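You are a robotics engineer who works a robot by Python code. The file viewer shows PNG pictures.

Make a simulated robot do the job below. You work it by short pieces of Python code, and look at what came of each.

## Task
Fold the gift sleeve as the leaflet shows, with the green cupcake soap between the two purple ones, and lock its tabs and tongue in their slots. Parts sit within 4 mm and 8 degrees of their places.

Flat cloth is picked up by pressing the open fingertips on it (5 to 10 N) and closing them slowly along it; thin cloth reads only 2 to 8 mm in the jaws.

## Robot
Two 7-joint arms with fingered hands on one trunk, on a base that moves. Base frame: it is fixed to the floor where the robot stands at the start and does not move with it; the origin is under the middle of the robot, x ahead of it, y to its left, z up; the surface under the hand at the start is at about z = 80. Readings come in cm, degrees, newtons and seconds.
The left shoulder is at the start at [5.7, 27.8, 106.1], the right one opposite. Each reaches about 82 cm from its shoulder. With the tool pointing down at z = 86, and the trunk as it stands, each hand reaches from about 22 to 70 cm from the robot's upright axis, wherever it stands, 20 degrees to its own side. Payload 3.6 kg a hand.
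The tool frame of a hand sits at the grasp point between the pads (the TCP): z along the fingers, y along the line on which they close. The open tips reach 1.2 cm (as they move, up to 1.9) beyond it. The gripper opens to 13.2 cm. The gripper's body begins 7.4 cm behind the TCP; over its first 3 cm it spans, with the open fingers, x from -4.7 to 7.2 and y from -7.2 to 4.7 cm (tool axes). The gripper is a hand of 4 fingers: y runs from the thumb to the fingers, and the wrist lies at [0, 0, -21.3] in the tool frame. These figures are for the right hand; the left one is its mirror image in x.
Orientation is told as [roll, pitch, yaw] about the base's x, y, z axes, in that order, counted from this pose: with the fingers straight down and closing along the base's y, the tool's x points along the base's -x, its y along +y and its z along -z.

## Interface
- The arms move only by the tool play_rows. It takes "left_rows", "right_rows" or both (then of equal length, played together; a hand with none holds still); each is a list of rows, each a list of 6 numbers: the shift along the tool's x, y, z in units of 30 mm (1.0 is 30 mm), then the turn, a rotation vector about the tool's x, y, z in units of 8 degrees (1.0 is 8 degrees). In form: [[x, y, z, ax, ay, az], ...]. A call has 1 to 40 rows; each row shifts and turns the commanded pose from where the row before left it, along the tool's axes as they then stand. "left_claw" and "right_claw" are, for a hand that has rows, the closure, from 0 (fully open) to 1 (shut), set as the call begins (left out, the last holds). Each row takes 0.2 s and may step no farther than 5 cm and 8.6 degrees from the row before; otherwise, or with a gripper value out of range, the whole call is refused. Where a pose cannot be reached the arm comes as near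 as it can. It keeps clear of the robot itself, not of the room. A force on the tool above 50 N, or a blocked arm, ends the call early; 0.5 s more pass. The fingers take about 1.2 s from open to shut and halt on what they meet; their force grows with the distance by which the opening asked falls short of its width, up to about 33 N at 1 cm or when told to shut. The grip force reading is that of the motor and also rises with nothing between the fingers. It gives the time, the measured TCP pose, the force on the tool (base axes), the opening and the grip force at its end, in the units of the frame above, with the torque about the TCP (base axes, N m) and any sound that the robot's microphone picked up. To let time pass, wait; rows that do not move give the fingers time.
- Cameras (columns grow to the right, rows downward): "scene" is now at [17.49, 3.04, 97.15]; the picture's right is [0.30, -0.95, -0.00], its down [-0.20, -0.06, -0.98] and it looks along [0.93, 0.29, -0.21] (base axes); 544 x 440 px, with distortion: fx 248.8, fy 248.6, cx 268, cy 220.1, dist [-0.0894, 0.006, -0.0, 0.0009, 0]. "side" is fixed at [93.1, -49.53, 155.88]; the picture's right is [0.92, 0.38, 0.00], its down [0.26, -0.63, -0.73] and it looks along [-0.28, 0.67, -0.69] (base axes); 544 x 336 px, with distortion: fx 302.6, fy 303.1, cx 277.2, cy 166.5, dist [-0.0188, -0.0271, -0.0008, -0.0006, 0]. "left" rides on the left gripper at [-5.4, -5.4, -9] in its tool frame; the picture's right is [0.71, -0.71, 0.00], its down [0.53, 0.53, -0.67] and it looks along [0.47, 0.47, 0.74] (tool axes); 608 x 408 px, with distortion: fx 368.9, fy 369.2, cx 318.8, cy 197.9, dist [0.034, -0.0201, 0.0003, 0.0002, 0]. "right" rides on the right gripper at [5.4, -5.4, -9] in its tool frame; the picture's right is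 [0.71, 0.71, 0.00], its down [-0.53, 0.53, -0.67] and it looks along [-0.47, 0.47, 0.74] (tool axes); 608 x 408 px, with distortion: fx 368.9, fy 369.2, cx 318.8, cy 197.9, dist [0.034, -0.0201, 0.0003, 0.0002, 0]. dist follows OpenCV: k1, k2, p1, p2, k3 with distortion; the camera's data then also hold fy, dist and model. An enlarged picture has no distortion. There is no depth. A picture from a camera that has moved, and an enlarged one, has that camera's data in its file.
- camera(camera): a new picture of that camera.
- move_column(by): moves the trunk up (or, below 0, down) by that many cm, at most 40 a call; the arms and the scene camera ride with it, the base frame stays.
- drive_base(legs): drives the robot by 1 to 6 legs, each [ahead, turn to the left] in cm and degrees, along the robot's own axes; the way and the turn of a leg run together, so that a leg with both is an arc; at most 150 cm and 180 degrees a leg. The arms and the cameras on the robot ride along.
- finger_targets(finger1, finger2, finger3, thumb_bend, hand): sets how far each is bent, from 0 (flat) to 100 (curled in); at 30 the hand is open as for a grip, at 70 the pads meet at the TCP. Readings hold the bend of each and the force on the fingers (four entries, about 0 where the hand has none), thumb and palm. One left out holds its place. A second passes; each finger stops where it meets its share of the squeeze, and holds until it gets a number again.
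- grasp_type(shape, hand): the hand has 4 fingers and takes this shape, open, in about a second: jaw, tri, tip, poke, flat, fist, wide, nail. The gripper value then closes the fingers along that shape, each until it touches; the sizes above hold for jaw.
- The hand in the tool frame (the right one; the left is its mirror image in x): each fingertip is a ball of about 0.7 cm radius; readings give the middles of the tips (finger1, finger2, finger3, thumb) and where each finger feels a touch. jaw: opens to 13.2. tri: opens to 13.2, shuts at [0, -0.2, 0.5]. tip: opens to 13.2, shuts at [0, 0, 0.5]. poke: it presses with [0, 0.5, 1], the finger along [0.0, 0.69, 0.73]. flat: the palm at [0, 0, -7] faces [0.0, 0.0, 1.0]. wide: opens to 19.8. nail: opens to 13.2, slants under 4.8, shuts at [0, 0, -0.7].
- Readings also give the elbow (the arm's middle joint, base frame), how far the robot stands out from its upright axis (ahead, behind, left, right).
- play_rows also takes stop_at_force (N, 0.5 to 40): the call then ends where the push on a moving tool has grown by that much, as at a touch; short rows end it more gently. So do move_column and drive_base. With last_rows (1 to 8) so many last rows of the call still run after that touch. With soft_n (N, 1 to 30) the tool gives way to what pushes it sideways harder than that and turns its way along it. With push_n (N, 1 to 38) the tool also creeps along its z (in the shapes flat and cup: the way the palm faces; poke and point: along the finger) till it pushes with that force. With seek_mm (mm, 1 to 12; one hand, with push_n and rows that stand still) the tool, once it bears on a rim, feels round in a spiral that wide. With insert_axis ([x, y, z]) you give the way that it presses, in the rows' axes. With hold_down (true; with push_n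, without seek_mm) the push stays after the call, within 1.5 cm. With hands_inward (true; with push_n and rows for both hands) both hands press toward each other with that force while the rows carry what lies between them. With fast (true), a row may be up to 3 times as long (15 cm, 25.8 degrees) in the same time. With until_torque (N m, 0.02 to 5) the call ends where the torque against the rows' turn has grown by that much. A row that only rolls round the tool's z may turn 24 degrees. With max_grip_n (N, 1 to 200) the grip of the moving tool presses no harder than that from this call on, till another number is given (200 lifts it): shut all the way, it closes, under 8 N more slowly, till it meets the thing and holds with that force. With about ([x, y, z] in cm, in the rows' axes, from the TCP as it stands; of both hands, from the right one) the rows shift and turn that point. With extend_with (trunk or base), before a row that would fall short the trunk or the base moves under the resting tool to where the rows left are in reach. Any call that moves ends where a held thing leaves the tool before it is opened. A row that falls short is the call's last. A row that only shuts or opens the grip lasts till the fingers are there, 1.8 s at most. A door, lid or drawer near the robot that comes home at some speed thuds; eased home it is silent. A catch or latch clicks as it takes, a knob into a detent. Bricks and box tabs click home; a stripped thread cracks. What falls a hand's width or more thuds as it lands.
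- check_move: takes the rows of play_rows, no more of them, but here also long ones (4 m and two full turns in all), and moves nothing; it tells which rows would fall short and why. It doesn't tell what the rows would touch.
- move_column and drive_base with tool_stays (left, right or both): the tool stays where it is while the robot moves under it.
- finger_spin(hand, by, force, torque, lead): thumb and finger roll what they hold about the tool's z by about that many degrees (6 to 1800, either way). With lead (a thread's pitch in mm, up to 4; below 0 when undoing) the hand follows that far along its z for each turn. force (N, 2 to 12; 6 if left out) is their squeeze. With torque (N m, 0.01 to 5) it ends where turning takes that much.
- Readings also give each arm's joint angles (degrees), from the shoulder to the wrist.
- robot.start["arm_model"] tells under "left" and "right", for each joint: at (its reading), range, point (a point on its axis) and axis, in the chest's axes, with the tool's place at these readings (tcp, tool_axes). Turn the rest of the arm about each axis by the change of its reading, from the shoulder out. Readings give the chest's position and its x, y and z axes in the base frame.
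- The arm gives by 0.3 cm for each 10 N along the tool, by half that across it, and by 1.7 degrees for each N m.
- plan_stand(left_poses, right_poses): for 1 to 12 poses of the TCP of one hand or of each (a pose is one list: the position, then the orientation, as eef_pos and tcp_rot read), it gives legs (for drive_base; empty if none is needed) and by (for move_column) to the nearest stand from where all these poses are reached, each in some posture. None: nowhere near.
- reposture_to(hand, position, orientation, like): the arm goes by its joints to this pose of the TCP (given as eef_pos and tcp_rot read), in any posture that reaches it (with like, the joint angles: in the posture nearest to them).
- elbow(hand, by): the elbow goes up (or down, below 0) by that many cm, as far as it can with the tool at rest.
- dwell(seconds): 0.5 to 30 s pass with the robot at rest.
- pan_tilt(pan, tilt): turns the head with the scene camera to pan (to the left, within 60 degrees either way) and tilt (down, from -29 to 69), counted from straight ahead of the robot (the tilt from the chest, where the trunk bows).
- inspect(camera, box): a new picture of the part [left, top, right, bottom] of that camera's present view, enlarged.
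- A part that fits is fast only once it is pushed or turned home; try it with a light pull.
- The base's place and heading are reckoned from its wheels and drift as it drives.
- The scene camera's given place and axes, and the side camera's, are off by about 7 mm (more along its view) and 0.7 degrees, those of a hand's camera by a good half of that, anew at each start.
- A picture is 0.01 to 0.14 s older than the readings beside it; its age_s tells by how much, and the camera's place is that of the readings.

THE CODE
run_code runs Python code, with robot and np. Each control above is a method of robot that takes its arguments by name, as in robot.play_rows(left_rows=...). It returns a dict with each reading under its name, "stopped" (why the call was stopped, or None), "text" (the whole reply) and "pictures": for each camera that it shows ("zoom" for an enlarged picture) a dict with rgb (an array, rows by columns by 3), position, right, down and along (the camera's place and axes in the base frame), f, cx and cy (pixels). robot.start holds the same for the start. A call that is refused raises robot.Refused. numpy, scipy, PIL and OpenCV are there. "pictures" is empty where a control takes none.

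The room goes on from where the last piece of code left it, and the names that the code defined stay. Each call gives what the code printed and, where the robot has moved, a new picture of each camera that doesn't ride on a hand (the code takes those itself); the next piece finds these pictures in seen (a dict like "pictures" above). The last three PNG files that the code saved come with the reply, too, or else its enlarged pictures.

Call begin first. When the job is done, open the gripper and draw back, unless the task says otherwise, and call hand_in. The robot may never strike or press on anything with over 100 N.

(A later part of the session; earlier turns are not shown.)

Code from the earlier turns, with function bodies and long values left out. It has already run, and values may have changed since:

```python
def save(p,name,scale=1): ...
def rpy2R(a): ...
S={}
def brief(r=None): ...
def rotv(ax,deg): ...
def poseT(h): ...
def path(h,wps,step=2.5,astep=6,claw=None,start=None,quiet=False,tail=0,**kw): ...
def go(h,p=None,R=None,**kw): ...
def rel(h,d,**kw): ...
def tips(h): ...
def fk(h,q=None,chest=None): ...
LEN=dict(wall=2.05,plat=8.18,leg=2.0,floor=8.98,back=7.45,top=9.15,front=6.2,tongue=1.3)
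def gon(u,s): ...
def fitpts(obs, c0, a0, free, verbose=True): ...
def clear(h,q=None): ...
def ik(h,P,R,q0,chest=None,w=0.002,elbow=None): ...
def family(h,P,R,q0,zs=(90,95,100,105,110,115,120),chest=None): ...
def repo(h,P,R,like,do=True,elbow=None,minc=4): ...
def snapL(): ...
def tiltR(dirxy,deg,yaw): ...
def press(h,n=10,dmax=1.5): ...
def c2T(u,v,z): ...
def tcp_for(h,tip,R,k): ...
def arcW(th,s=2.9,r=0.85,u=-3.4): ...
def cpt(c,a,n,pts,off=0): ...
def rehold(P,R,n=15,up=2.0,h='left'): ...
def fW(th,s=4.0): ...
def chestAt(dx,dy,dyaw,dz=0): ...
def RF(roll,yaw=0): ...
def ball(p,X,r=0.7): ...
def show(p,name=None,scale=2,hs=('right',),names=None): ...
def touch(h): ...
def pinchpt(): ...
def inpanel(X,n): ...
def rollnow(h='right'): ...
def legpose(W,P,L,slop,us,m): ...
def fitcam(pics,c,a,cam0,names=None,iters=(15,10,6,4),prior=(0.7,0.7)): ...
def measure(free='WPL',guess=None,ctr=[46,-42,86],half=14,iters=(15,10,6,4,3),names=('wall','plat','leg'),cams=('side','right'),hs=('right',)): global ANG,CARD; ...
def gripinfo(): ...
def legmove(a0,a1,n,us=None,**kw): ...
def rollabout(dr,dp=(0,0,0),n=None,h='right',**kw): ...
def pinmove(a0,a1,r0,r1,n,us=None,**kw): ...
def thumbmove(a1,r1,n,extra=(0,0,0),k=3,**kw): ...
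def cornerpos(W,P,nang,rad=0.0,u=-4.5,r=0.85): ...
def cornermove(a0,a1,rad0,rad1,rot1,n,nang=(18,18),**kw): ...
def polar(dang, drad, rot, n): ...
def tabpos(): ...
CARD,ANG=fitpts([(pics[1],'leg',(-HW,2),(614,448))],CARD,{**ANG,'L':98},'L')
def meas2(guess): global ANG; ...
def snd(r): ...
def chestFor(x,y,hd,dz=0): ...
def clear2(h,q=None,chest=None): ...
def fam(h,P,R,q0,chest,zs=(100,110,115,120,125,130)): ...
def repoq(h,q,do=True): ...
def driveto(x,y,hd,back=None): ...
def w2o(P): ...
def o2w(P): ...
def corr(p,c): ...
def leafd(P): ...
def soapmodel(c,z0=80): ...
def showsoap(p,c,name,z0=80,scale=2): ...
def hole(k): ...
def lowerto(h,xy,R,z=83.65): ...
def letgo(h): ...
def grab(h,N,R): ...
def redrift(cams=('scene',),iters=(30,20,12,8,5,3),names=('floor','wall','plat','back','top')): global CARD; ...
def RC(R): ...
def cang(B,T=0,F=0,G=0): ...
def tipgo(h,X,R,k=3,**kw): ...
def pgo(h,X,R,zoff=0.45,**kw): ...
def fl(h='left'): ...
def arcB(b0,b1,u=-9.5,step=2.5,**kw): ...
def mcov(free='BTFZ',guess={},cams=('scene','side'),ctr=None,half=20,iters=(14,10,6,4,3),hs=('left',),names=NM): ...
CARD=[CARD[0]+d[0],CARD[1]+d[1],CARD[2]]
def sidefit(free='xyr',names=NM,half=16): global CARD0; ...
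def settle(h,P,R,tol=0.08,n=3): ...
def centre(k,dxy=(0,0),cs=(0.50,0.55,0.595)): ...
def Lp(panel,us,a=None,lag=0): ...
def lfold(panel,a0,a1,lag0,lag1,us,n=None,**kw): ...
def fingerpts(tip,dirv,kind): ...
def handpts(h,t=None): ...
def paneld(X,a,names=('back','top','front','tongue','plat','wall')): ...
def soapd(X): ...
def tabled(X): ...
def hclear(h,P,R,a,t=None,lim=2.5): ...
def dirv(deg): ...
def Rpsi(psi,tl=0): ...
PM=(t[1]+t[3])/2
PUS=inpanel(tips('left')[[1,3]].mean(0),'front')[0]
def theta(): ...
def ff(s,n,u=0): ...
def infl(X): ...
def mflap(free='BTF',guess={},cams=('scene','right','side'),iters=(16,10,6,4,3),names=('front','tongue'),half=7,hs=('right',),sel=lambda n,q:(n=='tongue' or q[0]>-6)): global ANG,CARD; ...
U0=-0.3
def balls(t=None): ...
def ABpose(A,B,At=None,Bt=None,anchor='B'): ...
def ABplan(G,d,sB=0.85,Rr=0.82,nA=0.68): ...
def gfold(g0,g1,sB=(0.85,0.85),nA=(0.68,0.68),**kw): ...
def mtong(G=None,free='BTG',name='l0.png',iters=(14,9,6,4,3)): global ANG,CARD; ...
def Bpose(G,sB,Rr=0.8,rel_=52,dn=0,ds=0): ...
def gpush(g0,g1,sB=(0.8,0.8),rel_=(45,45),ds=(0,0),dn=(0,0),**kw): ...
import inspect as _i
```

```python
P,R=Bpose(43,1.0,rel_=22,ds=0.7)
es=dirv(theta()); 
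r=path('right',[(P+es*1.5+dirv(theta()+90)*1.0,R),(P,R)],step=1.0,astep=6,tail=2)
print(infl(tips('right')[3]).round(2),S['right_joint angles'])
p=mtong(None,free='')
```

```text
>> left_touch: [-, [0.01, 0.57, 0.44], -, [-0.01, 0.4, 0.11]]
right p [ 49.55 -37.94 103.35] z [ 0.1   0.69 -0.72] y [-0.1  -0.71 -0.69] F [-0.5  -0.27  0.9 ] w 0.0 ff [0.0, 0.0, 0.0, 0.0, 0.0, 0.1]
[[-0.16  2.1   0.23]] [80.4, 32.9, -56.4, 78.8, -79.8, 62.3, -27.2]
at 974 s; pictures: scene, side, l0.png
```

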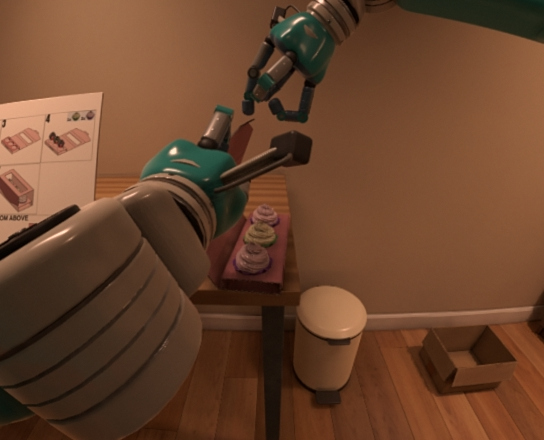

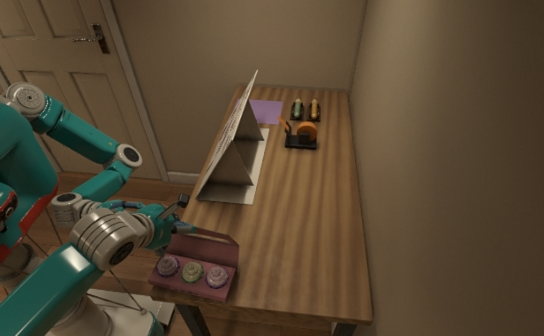

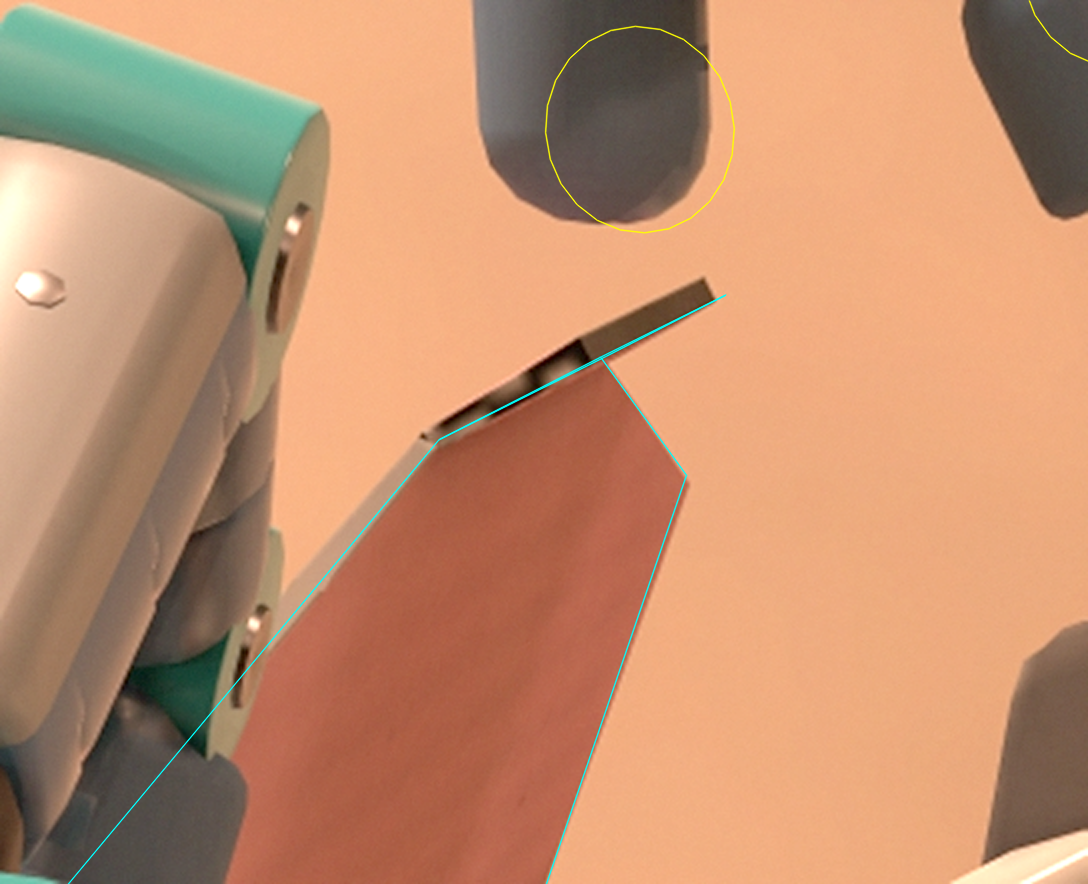

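```python
r=gpush(43,43,(1.0,1.15),(22,22),(0.7,0),stop_at_force=8)
r=gpush(43,75,(1.15,1.15),(22,50),stop_at_force=8)
p=mtong(75,free='')
```

```text
None FR [ 0.05 -0.13  0.23] [0.0, 0.1, 0.0, 0.0, 0.2, 0.1] FL [-0.08  0.14  0.11] [[-0.43, 1.48, 0.35]] [79.8, 32.9, -56.7, 79.2, -80.3, 61.7, -27.2]
None FR [ 0.04 -0.49  1.3 ] [0.0, 0.1, 0.0, 0.0, 1.8, 0.1] FL [ 0.33 -0.07 -1.51] [[-0.16, 1.34, 1.1]] [59.3, 32.5, -43.4, 84.0, -71.2, 46.2, -47.2]
at 980 s; pictures: scene, side, l0.png
```

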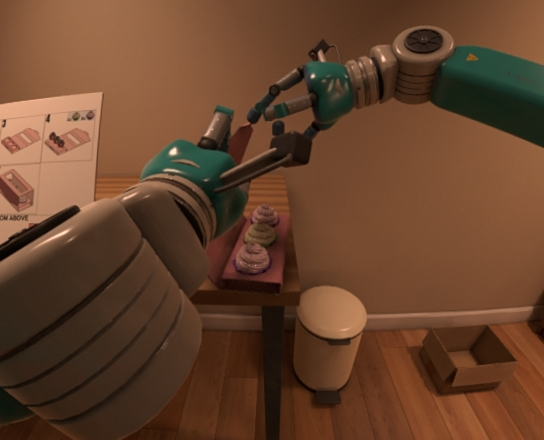

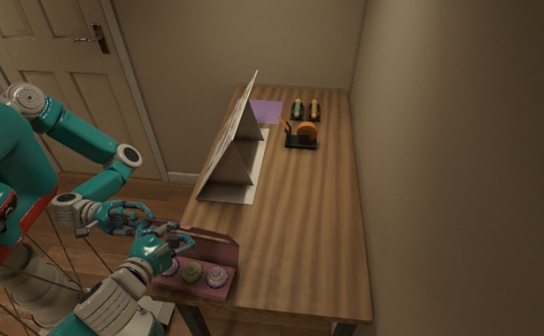

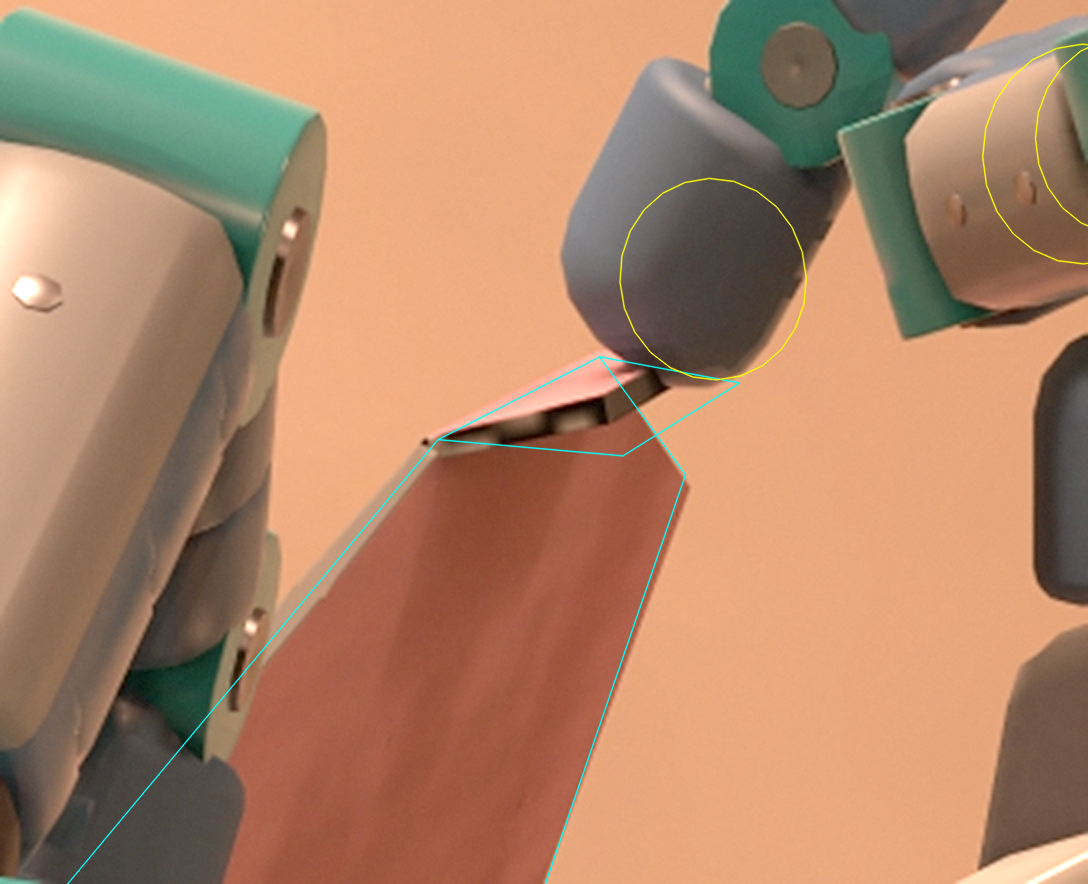

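```python
r=gpush(75,100,(1.15,1.0),(50,62),stop_at_force=8)
p=mtong(85,free='')
```

```text
None FR [ 0.14 -0.5   1.49] [0.1, 0.0, 0.1, 0.0, 1.5, 0.0] FL [-0.09  0.67 -2.06] [[-0.32, 0.52, 1.26]] [50.5, 26.8, -36.2, 81.8, -64.7, 44.7, -62.1]
at 983 s; pictures: scene, side, l0.png
```

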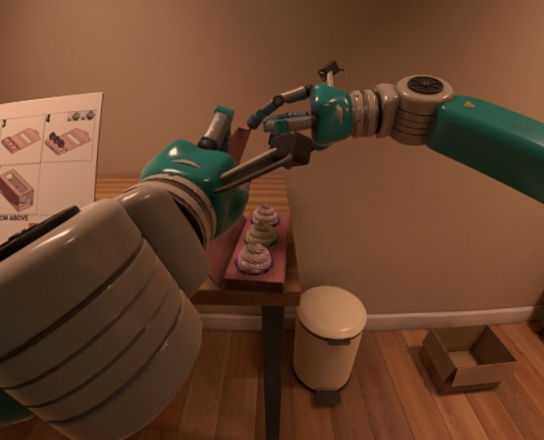

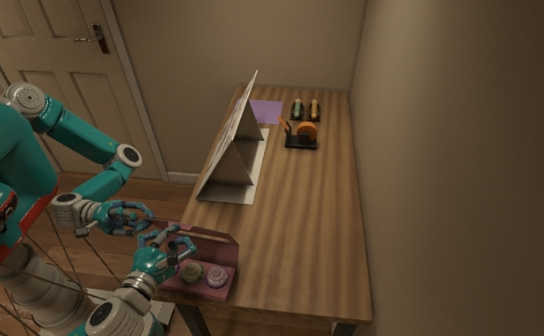

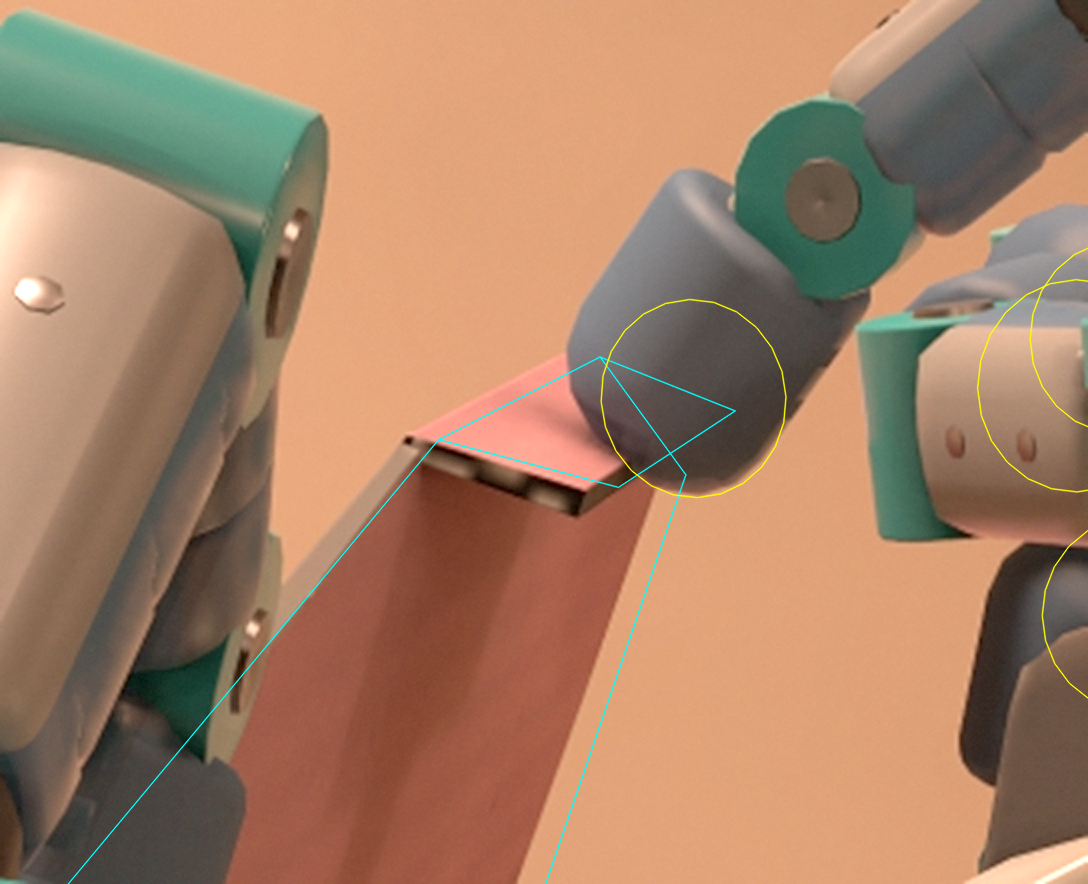

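```python
r=gpush(100,122,(1.0,0.88),(62,72),stop_at_force=8)
p=mtong(110,free='')
```

```text
None FR [ 0.94 -1.61  1.43] [0.0, 0.0, 0.1, 0.1, 2.3, 0.0] FL [-0.59  2.   -1.25] [[-0.25, 0.19, 1.15]] [45.3, 20.5, -30.0, 77.2, -58.3, 47.7, -74.4]
at 985 s; pictures: scene, side, l0.png
```

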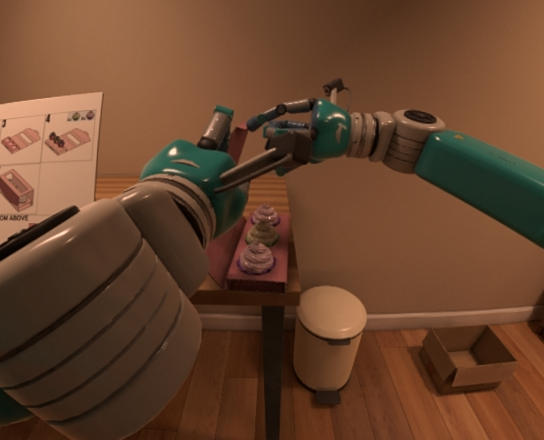

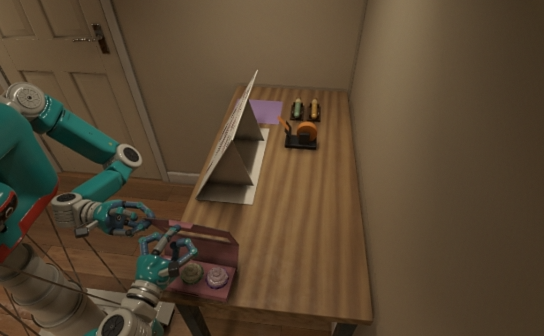

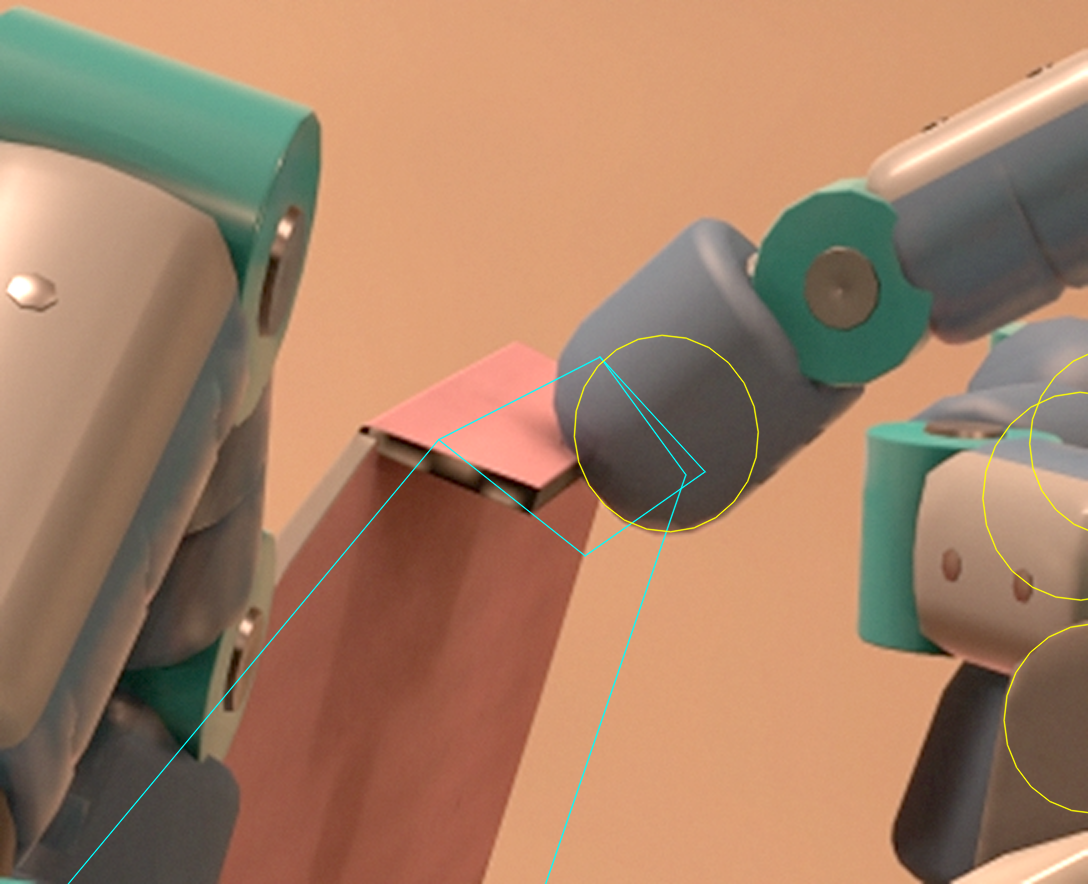

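```python
r=gpush(122,80,(0.88,1.15),(72,55),ds=(0,0.3),stop_at_force=8)
r=rel('right',dirv(theta())*1.2+dirv(theta()+90)*0.3,step=0.3,tail=2)
pics=mflap('xyrBT',names=('front','top','back','plat'),sel=None,half=9)
p=mtong(58,free='G',name='l0.png')
```

```text
None FR [-0.52 -0.03 -0.23] [0.1, 0.1, 0.0, 0.1, 0.0, 0.1] FL [ 0.51  0.07 -0.42] [[-0.24, 1.43, 1.28]] [55.5, 30.9, -40.3, 83.7, -68.2, 45.2, -53.4]
  >> left_touch: [-, [0.07, 0.68, 0.41], -, [-0.01, 0.4, 0.05]]
right p [ 49.09 -39.52 102.85] z [ 0.14  0.97 -0.22] y [-0.03 -0.22 -0.98] F [-0.1 -0.7  0.2] w 0.0 ff [0.1, 0.0, 0.0, 0.0, 0.0, 0.0]
fit [ 49.04 -43.47  -7.33] {'W': 90.5, 'P': 89.0, 'L': 90.5, 'Z': 0.0, 'B': 59.4, 'T': 52.0, 'F': -0.4, 'G': 110.0} n 338 med 0.41
fit [ 49.04 -43.47  -7.33] {'W': 90.5, 'P': 89.0, 'L': 90.5, 'Z': 0.0, 'B': 59.4, 'T': 52.0, 'F': -0.4, 'G': 59.0} n 26 med 0.5
at 990 s; pictures: scene, side, l1.png, l2.png, l0.png
```

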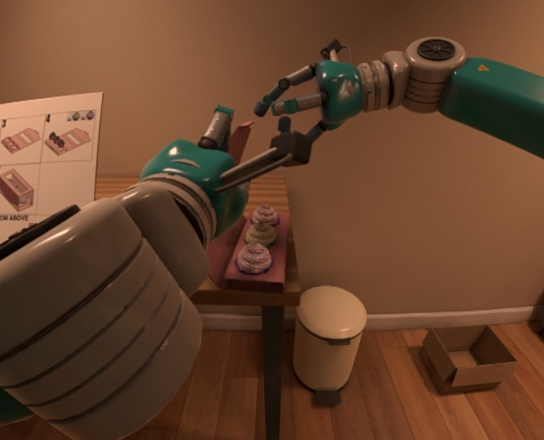

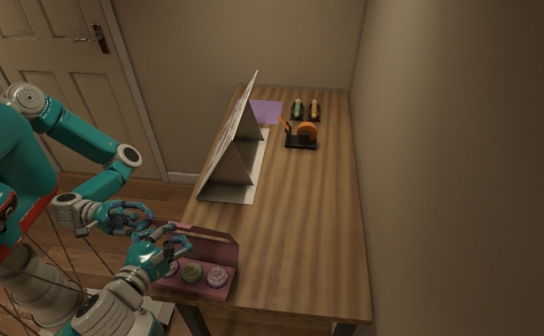

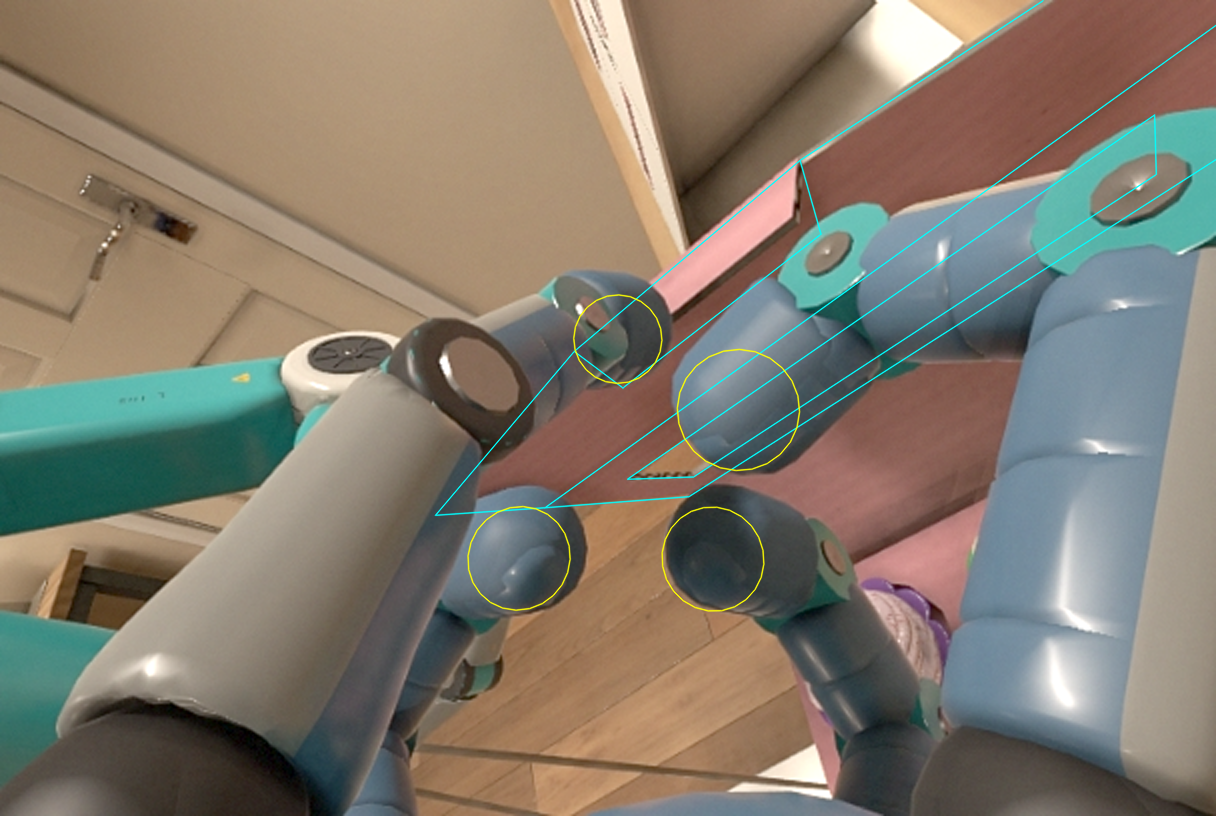

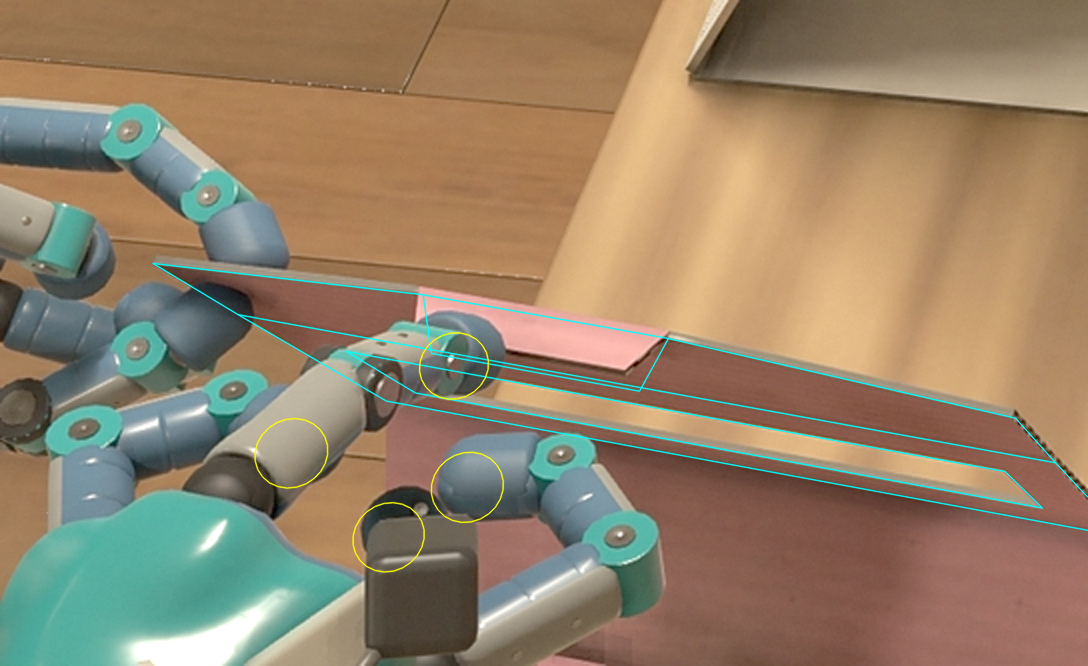

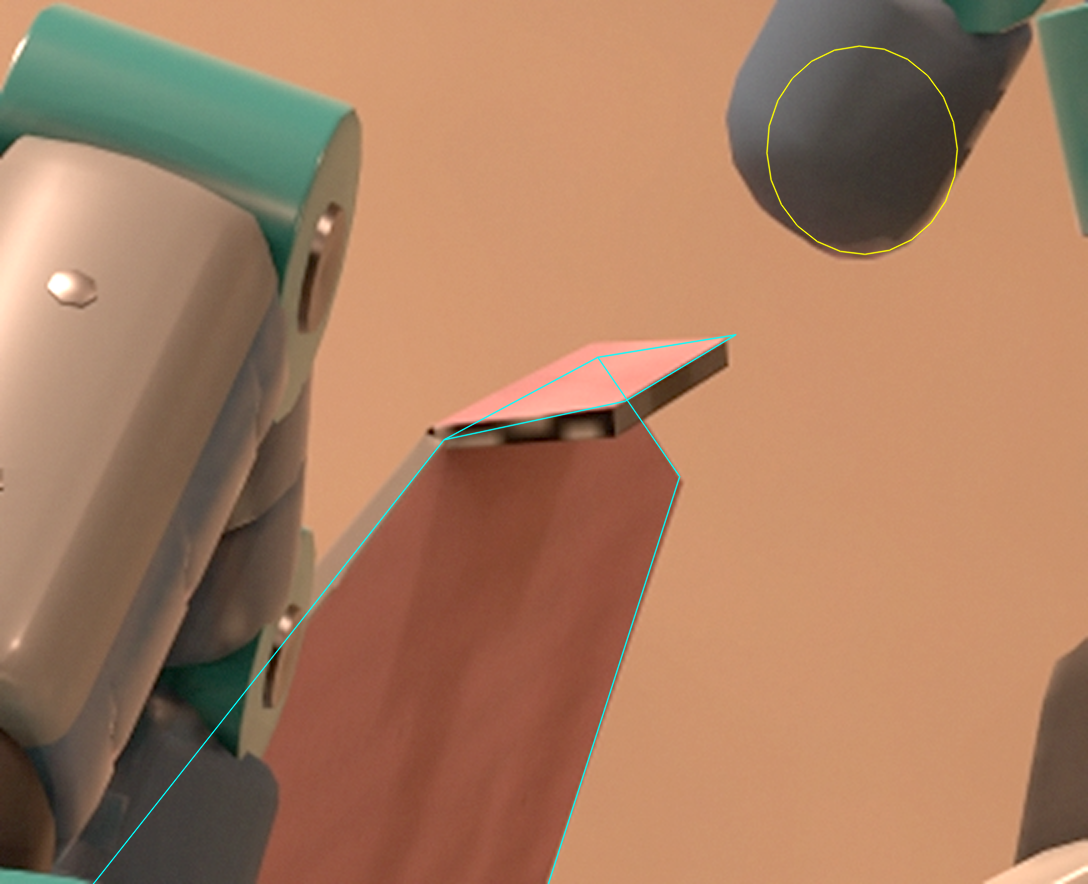

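```python
ANG['G']=66
ev=dirv(0); ez=dirv(90); print(ev,ez)
r=rel('right',ev*1.68-ez*0.55,step=0.3,tail=3)
p=mtong(66,free='',name='l0.png')
```

```text
[0.13 0.99 0.  ] [0. 0. 1.]
  >> left_touch: [-, [-0.03, 0.58, 0.51], -, [-0.02, 0.39, 0.07]]
right p [ 49.57 -37.79 102.37] z [ 0.14  0.97 -0.22] y [-0.03 -0.22 -0.98] F [-0.71 -0.63 -0.6 ] w 0.0 ff [0.1, 0.0, 0.0, 0.1, 0.1, 0.0]
at 992 s; pictures: scene, side, l0.png
```

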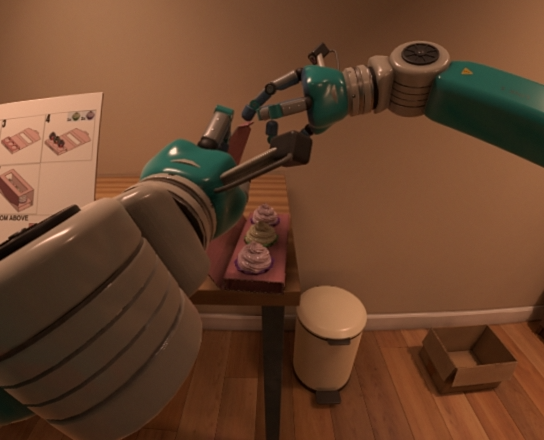

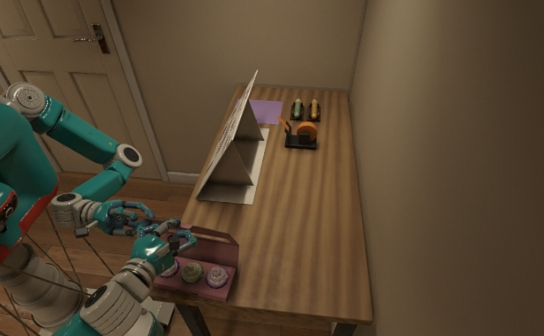

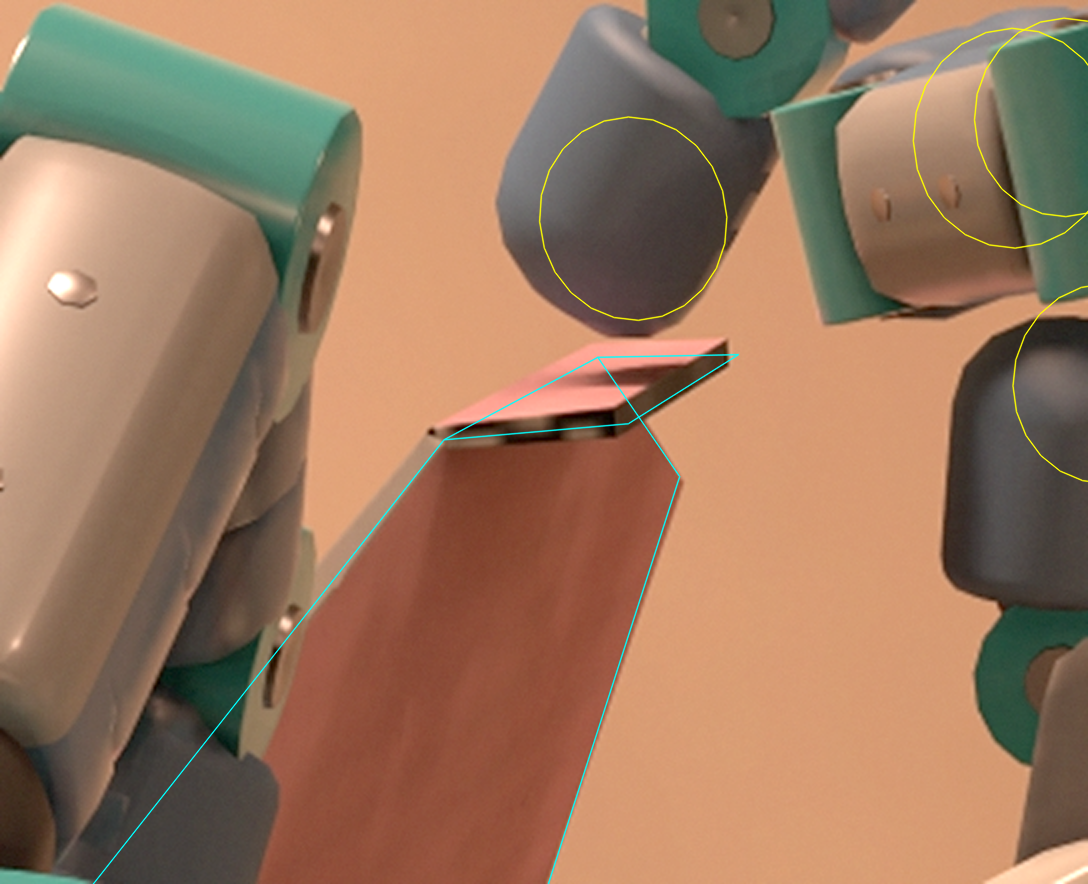

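```python
P0,R0=poseT('right'); tip=P0+R0@np.array(S['right_fingertips'][3])
K0=tip-ez*0.83; Kt=R0.T@(K0-P0)
eu=np.cross(ev,ez)
Kc=K0-ez*0.27; Hh=Kc+ev*0.82-ez*0.13
es=dirv(theta()); en=dirv(theta()+90)
def garc(dG):
    Q=rotv(eu,dG); R=rotv(eu,dG*0.75)@R0
    K=Hh+Q@(Kc-Hh)-es*0.12*min(1,dG/25)-en*0.15*max(0,(dG-24)/30)
    return K-R@Kt,R
print((rotv(eu,10)@ev).round(2))
def gstage(d0,d1,start=None):
    r=path('right',[garc(d) for d in np.linspace(d0,d1,int(abs(d1-d0)/4)+2)],step=0.2,astep=3,tail=3,quiet=True,start=start or garc(d0),stop_at_force=8)
    print(r['stopped'],'FR',fl('right'),S['right_finger forces'],'FL',fl(),infl(tips('right')[3]).round(2).tolist(),S['right_joint angles']); return r
r=gstage(0,34,start=(P0,R0))
p=mtong(100,free='',name='l0.png')
```

```text
[0.13 0.98 0.17]
None FR [-0.39 -0.38  1.37] [0.1, 0.0, 0.1, 0.1, 1.5, 0.0] FL [ 0.39  0.01 -1.82] [[-0.37, 0.39, 1.57]] [42.4, 14.6, -24.9, 73.3, -53.3, 50.6, -83.4]
at 995 s; pictures: scene, side, l0.png
```

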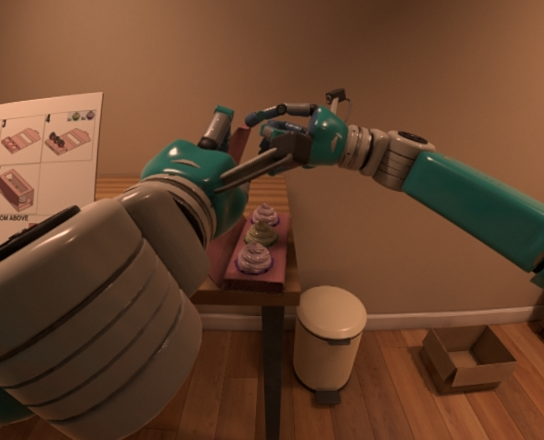

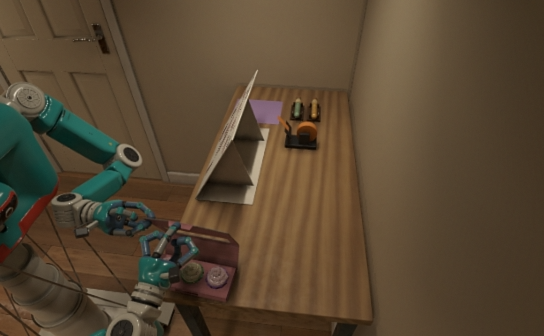

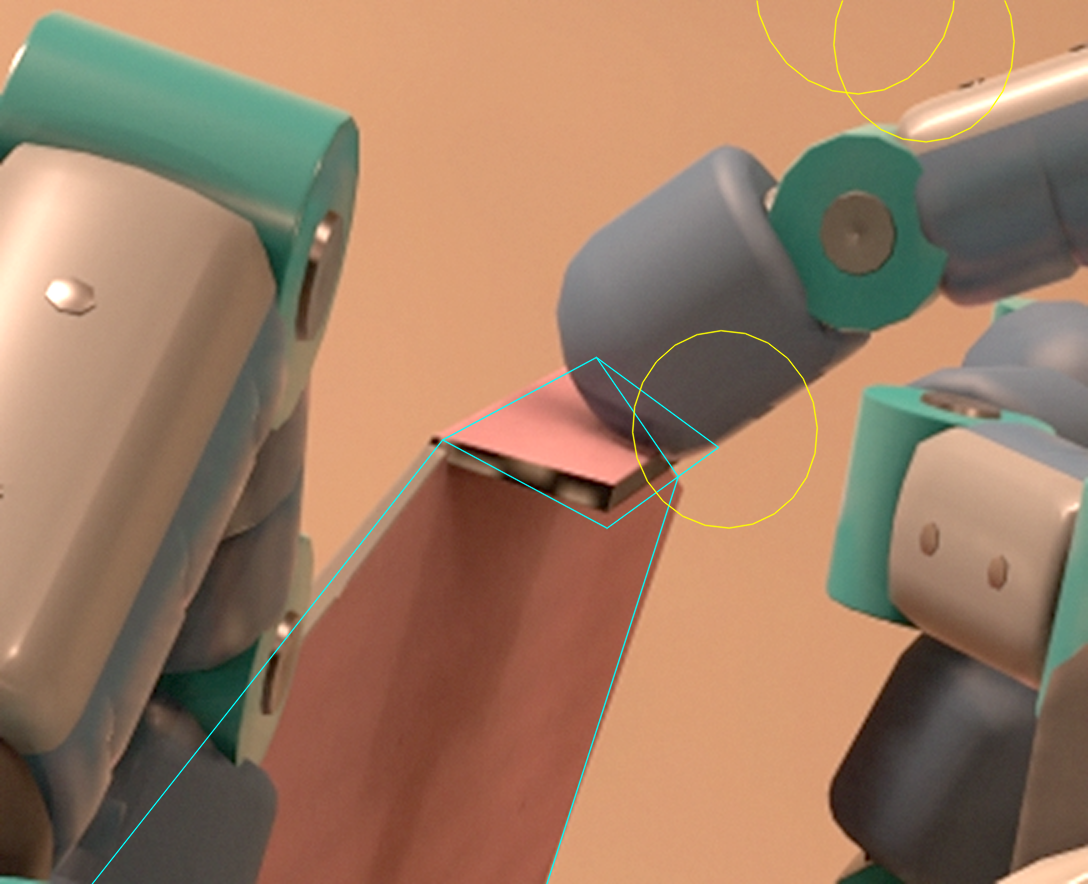

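```python
print(S['right_tcp_rot'],S['right_eef_pos'],S['right_fingertips'])
print(poseT('right')); X,Q=fk('right'); print(X[7],Q); print(garc(34))
for d in(44,54,66,72):
    P,R=garc(d); print(d,hclear('right',P,R,dict(ANG,G=56+d)), ik('right',P,R,S['right_joint angles']))
```

```text
[-102.5, -0.3, -171.8] [58.17, -22.63, 101.31] [[1.96, 0.05, -2.6], [0.0, 1.85, -2.73], [-1.93, 0.0, -2.68], [-0.01, -0.05, 0.49]]
(array([ 49.41, -38.13, 101.31]), array([[-0.98,  0.16, -0.08],
       [ 0.11,  0.89,  0.44],
       [ 0.14,  0.43, -0.89]]))
[ 49.4  -37.93 101.51] [[ 0.99  0.03  0.14]
 [-0.14  0.22  0.97]
 [-0.   -0.98  0.22]]
(array([ 49.54, -37.97, 101.23]), array([[ 0.99,  0.03,  0.14],
       [-0.14,  0.22,  0.97],
       [-0.  , -0.98,  0.22]]))
44 {'f1/card': 1.6, 'f1tip/card': 2.1, 'f2tip/card': 2.3, 'f3/card': 1.6, 'f3tip/card': 2.0, 'th/card': 1.1, 'thtip/card': 0.0} (array([ 40.7 ,   9.11, -20.37,  67.28, -48.75,  55.67, -92.44]), np.float64(0.0004527229501643788))
54 {'f1/card': 1.5, 'f1tip/card': 2.1, 'f2/card': 2.0, 'f2tip/card': 2.3, 'f3/card': 1.6, 'f3tip/card': 2.0, 'th/card': 1.1, 'thtip/card': 0.0} (array([  40.32,    4.16,  -16.32,   60.83,  -44.46,   61.27, -100.09]), np.float64(0.0009065065105221633))
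66 {'f1/card': 1.5, 'f1tip/card': 2.0, 'f2/card': 1.3, 'f2tip/card': 2.2, 'f3/card': 1.5, 'f3tip/card': 2.0, 'th/card': 1.1, 'thtip/card': -0.0} (array([  41.82,   -1.22,  -11.69,   50.97,  -39.32,   69.37, -108.61]), np.float64(0.0016790427060922439))
72 {'f1/card': 1.5, 'f1tip/card': 2.0, 'f2/card': 0.9, 'f2tip/card': 2.2, 'f3/card': 1.5, 'f3tip/card': 1.9, 'th/card': 1.1, 'thtip/card': -0.0} (array([  43.61,   -3.64,   -9.36,   44.71,  -36.71,   74.17, -112.71]), np.float64(0.002330625926030914))
at 995 s; pictures: none, as the robot has not moved
```

```python
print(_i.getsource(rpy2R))
import types
mine={'P0','R0','K0','Kt','Kc','Hh','es','en','ev','ez','eu','tip','garc','gstage','G','rl','a','P','R','X','Q','d','p','r','n','f'}
def gl(co):
    import dis
    s={i.argval for i in dis.get_instructions(co) if i.opname=='LOAD_GLOBAL'}
    for c in co.co_consts:
        if isinstance(c,types.CodeType): s|=gl(c)
    return s
USED=set()
for k,v in list(globals().items()):
    if isinstance(v,types.FunctionType) and v.__globals__ is globals():
        g=gl(v.__code__); USED|=g
        if g&mine: print(k,g&mine)
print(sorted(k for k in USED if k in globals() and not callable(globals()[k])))
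```

```text
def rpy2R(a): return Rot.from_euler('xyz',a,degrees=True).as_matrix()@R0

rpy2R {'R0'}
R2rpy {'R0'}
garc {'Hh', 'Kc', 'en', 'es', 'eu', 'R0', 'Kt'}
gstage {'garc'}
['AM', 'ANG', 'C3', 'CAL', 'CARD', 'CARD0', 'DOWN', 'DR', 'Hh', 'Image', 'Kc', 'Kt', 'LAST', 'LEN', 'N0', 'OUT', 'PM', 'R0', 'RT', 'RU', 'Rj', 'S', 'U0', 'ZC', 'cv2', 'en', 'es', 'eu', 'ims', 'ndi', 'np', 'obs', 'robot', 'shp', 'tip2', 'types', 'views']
at 995 s; pictures: none, as the robot has not moved
```

```python
RG0=R0.copy(); R0=np.diag([-1.,1,-1])
def garc(dG):
    Q=rotv(eu,dG); R=rotv(eu,dG*0.75)@RG0
    K=Hh+Q@(Kc-Hh)-es*0.12*min(1,dG/25)-en*0.15*max(0,(dG-24)/30)
    return K-R@Kt,R
for h in('left','right'): print(np.abs(poseT(h)[1]-fk(h)[1]).max())
assert np.abs(poseT('right')[1]-fk('right')[1]).max()<0.03
r=gstage(34,52)
p=mtong(110,free='',name='l0.png')
```

```text
0.0026865548258592636
0.0016626748932789814
None FR [-0.22 -1.16  1.65] [0.0, 0.1, 0.0, 0.1, 2.0, 0.1] FL [-0.08  0.93 -1.48] [[-0.34, 0.44, 0.98]] [39.9, 5.5, -17.7, 63.6, -45.5, 59.1, -97.6]
at 997 s; pictures: scene, side, l0.png
```

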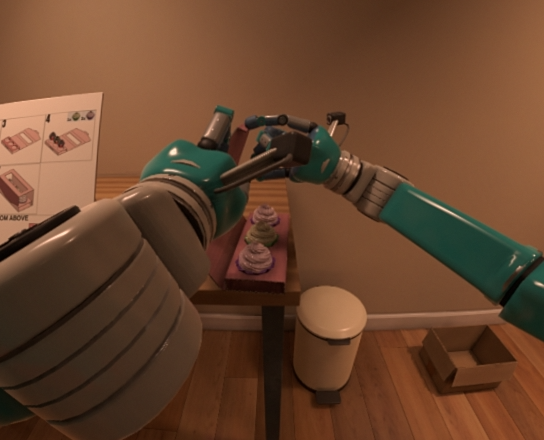

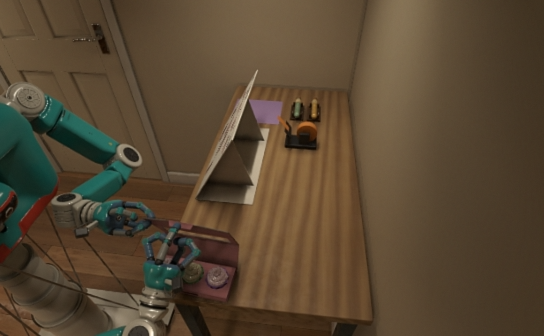

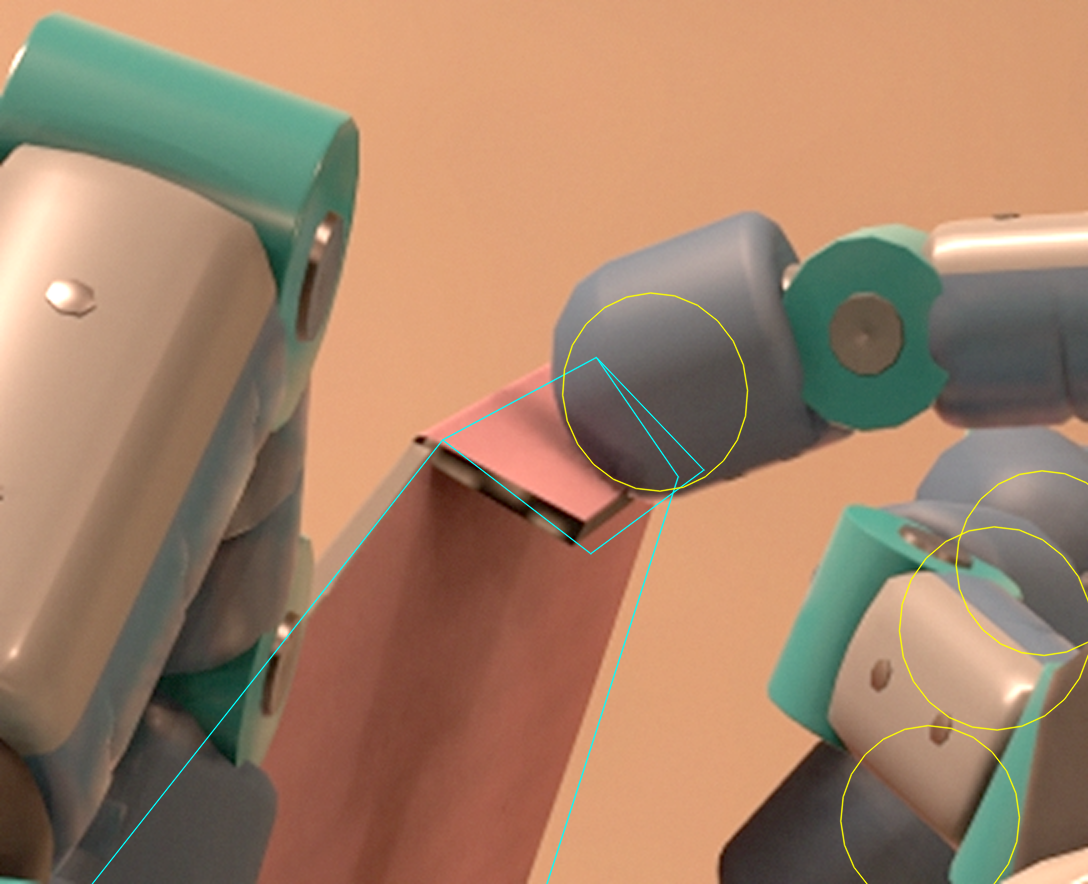

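```python
def garc(dG):
    Q=rotv(eu,dG); R=rotv(eu,min(dG,52)*0.75+max(0,dG-52)*0.45)@RG0
    K=Hh+Q@(Kc-Hh)-es*0.12*min(1,dG/25)-en*0.15*max(0,(dG-24)/30)
    return K-R@Kt,R
r=gstage(52,72)
p=mtong(120,free='',name='l0.png')
```

```text
None FR [ 0.39 -1.56  1.76] [0.1, 0.1, 0.0, 0.1, 2.0, 0.1] FL [-0.51  1.21 -1.63] [[-0.31, 0.17, 0.83]] [41.1, -0.3, -13.0, 53.9, -40.2, 67.0, -106.7]
at 999 s; pictures: scene, side, l0.png
```

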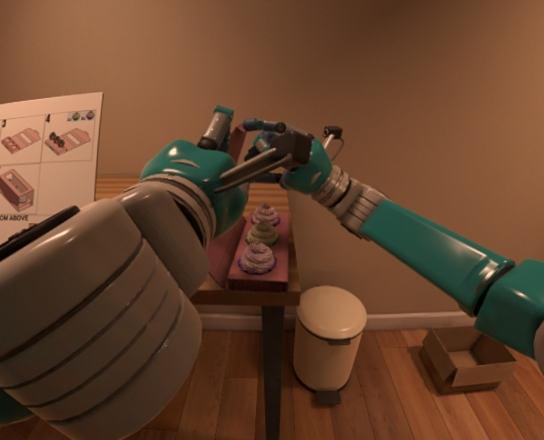

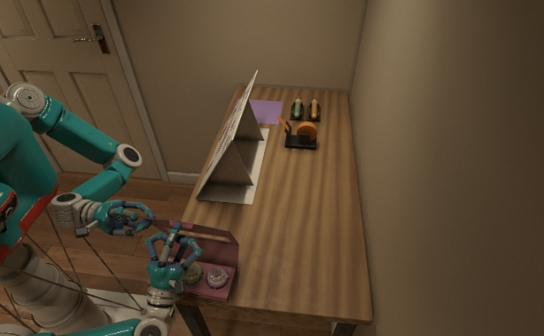

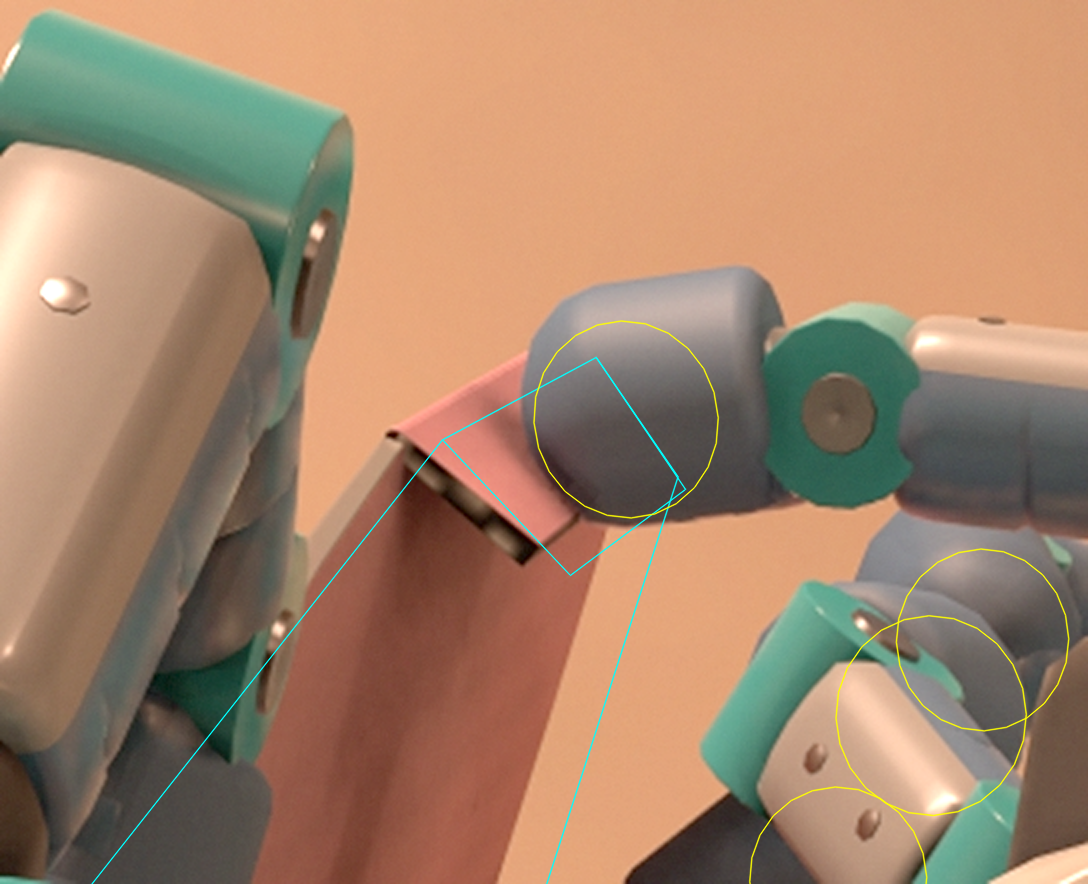

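```python
r=gstage(72,78)
p=mtong(120,free='',name='l1.png')
r=gstage(78,30)
r=rel('right',dirv(theta())*0.9+dirv(theta()+90)*0.5,step=0.3,tail=2)
ANG['G']=90
pics=mflap('xyrBT',names=('front','top','back','plat'),sel=None,half=9)
save(show(p,names=('front','tongue')),'l1.png')
p=mtong(90,free='',name='l0.png')
```

```text
None FR [ 0.34 -1.21  1.31] [0.1, 0.0, 0.0, 0.0, 2.0, 0.0] FL [-0.54  1.6  -1.75] [[-0.31, 0.11, 0.86]] [41.9, -1.8, -11.7, 50.6, -38.7, 69.6, -109.2]
None FR [ 0.02 -0.63  0.48] [0.0, 0.1, 0.0, 0.0, 0.2, 0.0] FL [ 0.11  0.01 -0.6 ] [[-0.3, 0.77, 0.93]] [43.4, 16.7, -26.9, 75.1, -55.0, 48.8, -80.1]
  >> left_touch: [-, [0.02, 0.6, 0.45], -, [-0.01, 0.4, 0.09]]
right p [ 49.28 -38.76 101.97] z [0.14 0.98 0.17] y [ 0.02  0.17 -0.99] F [ 1.2  -0.87 -0.9 ] w 0.0 ff [0.0, 0.0, 0.0, 0.0, 0.0, 0.0]
fit [ 49.32 -43.72  -6.  ] {'W': 90.5, 'P': 89.0, 'L': 90.5, 'Z': 0.0, 'B': 57.4, 'T': 52.8, 'F': -0.4, 'G': 90.0} n 317 med 0.5
at 1006 s; pictures: scene, side, l2.png, l1.png, l0.png
```

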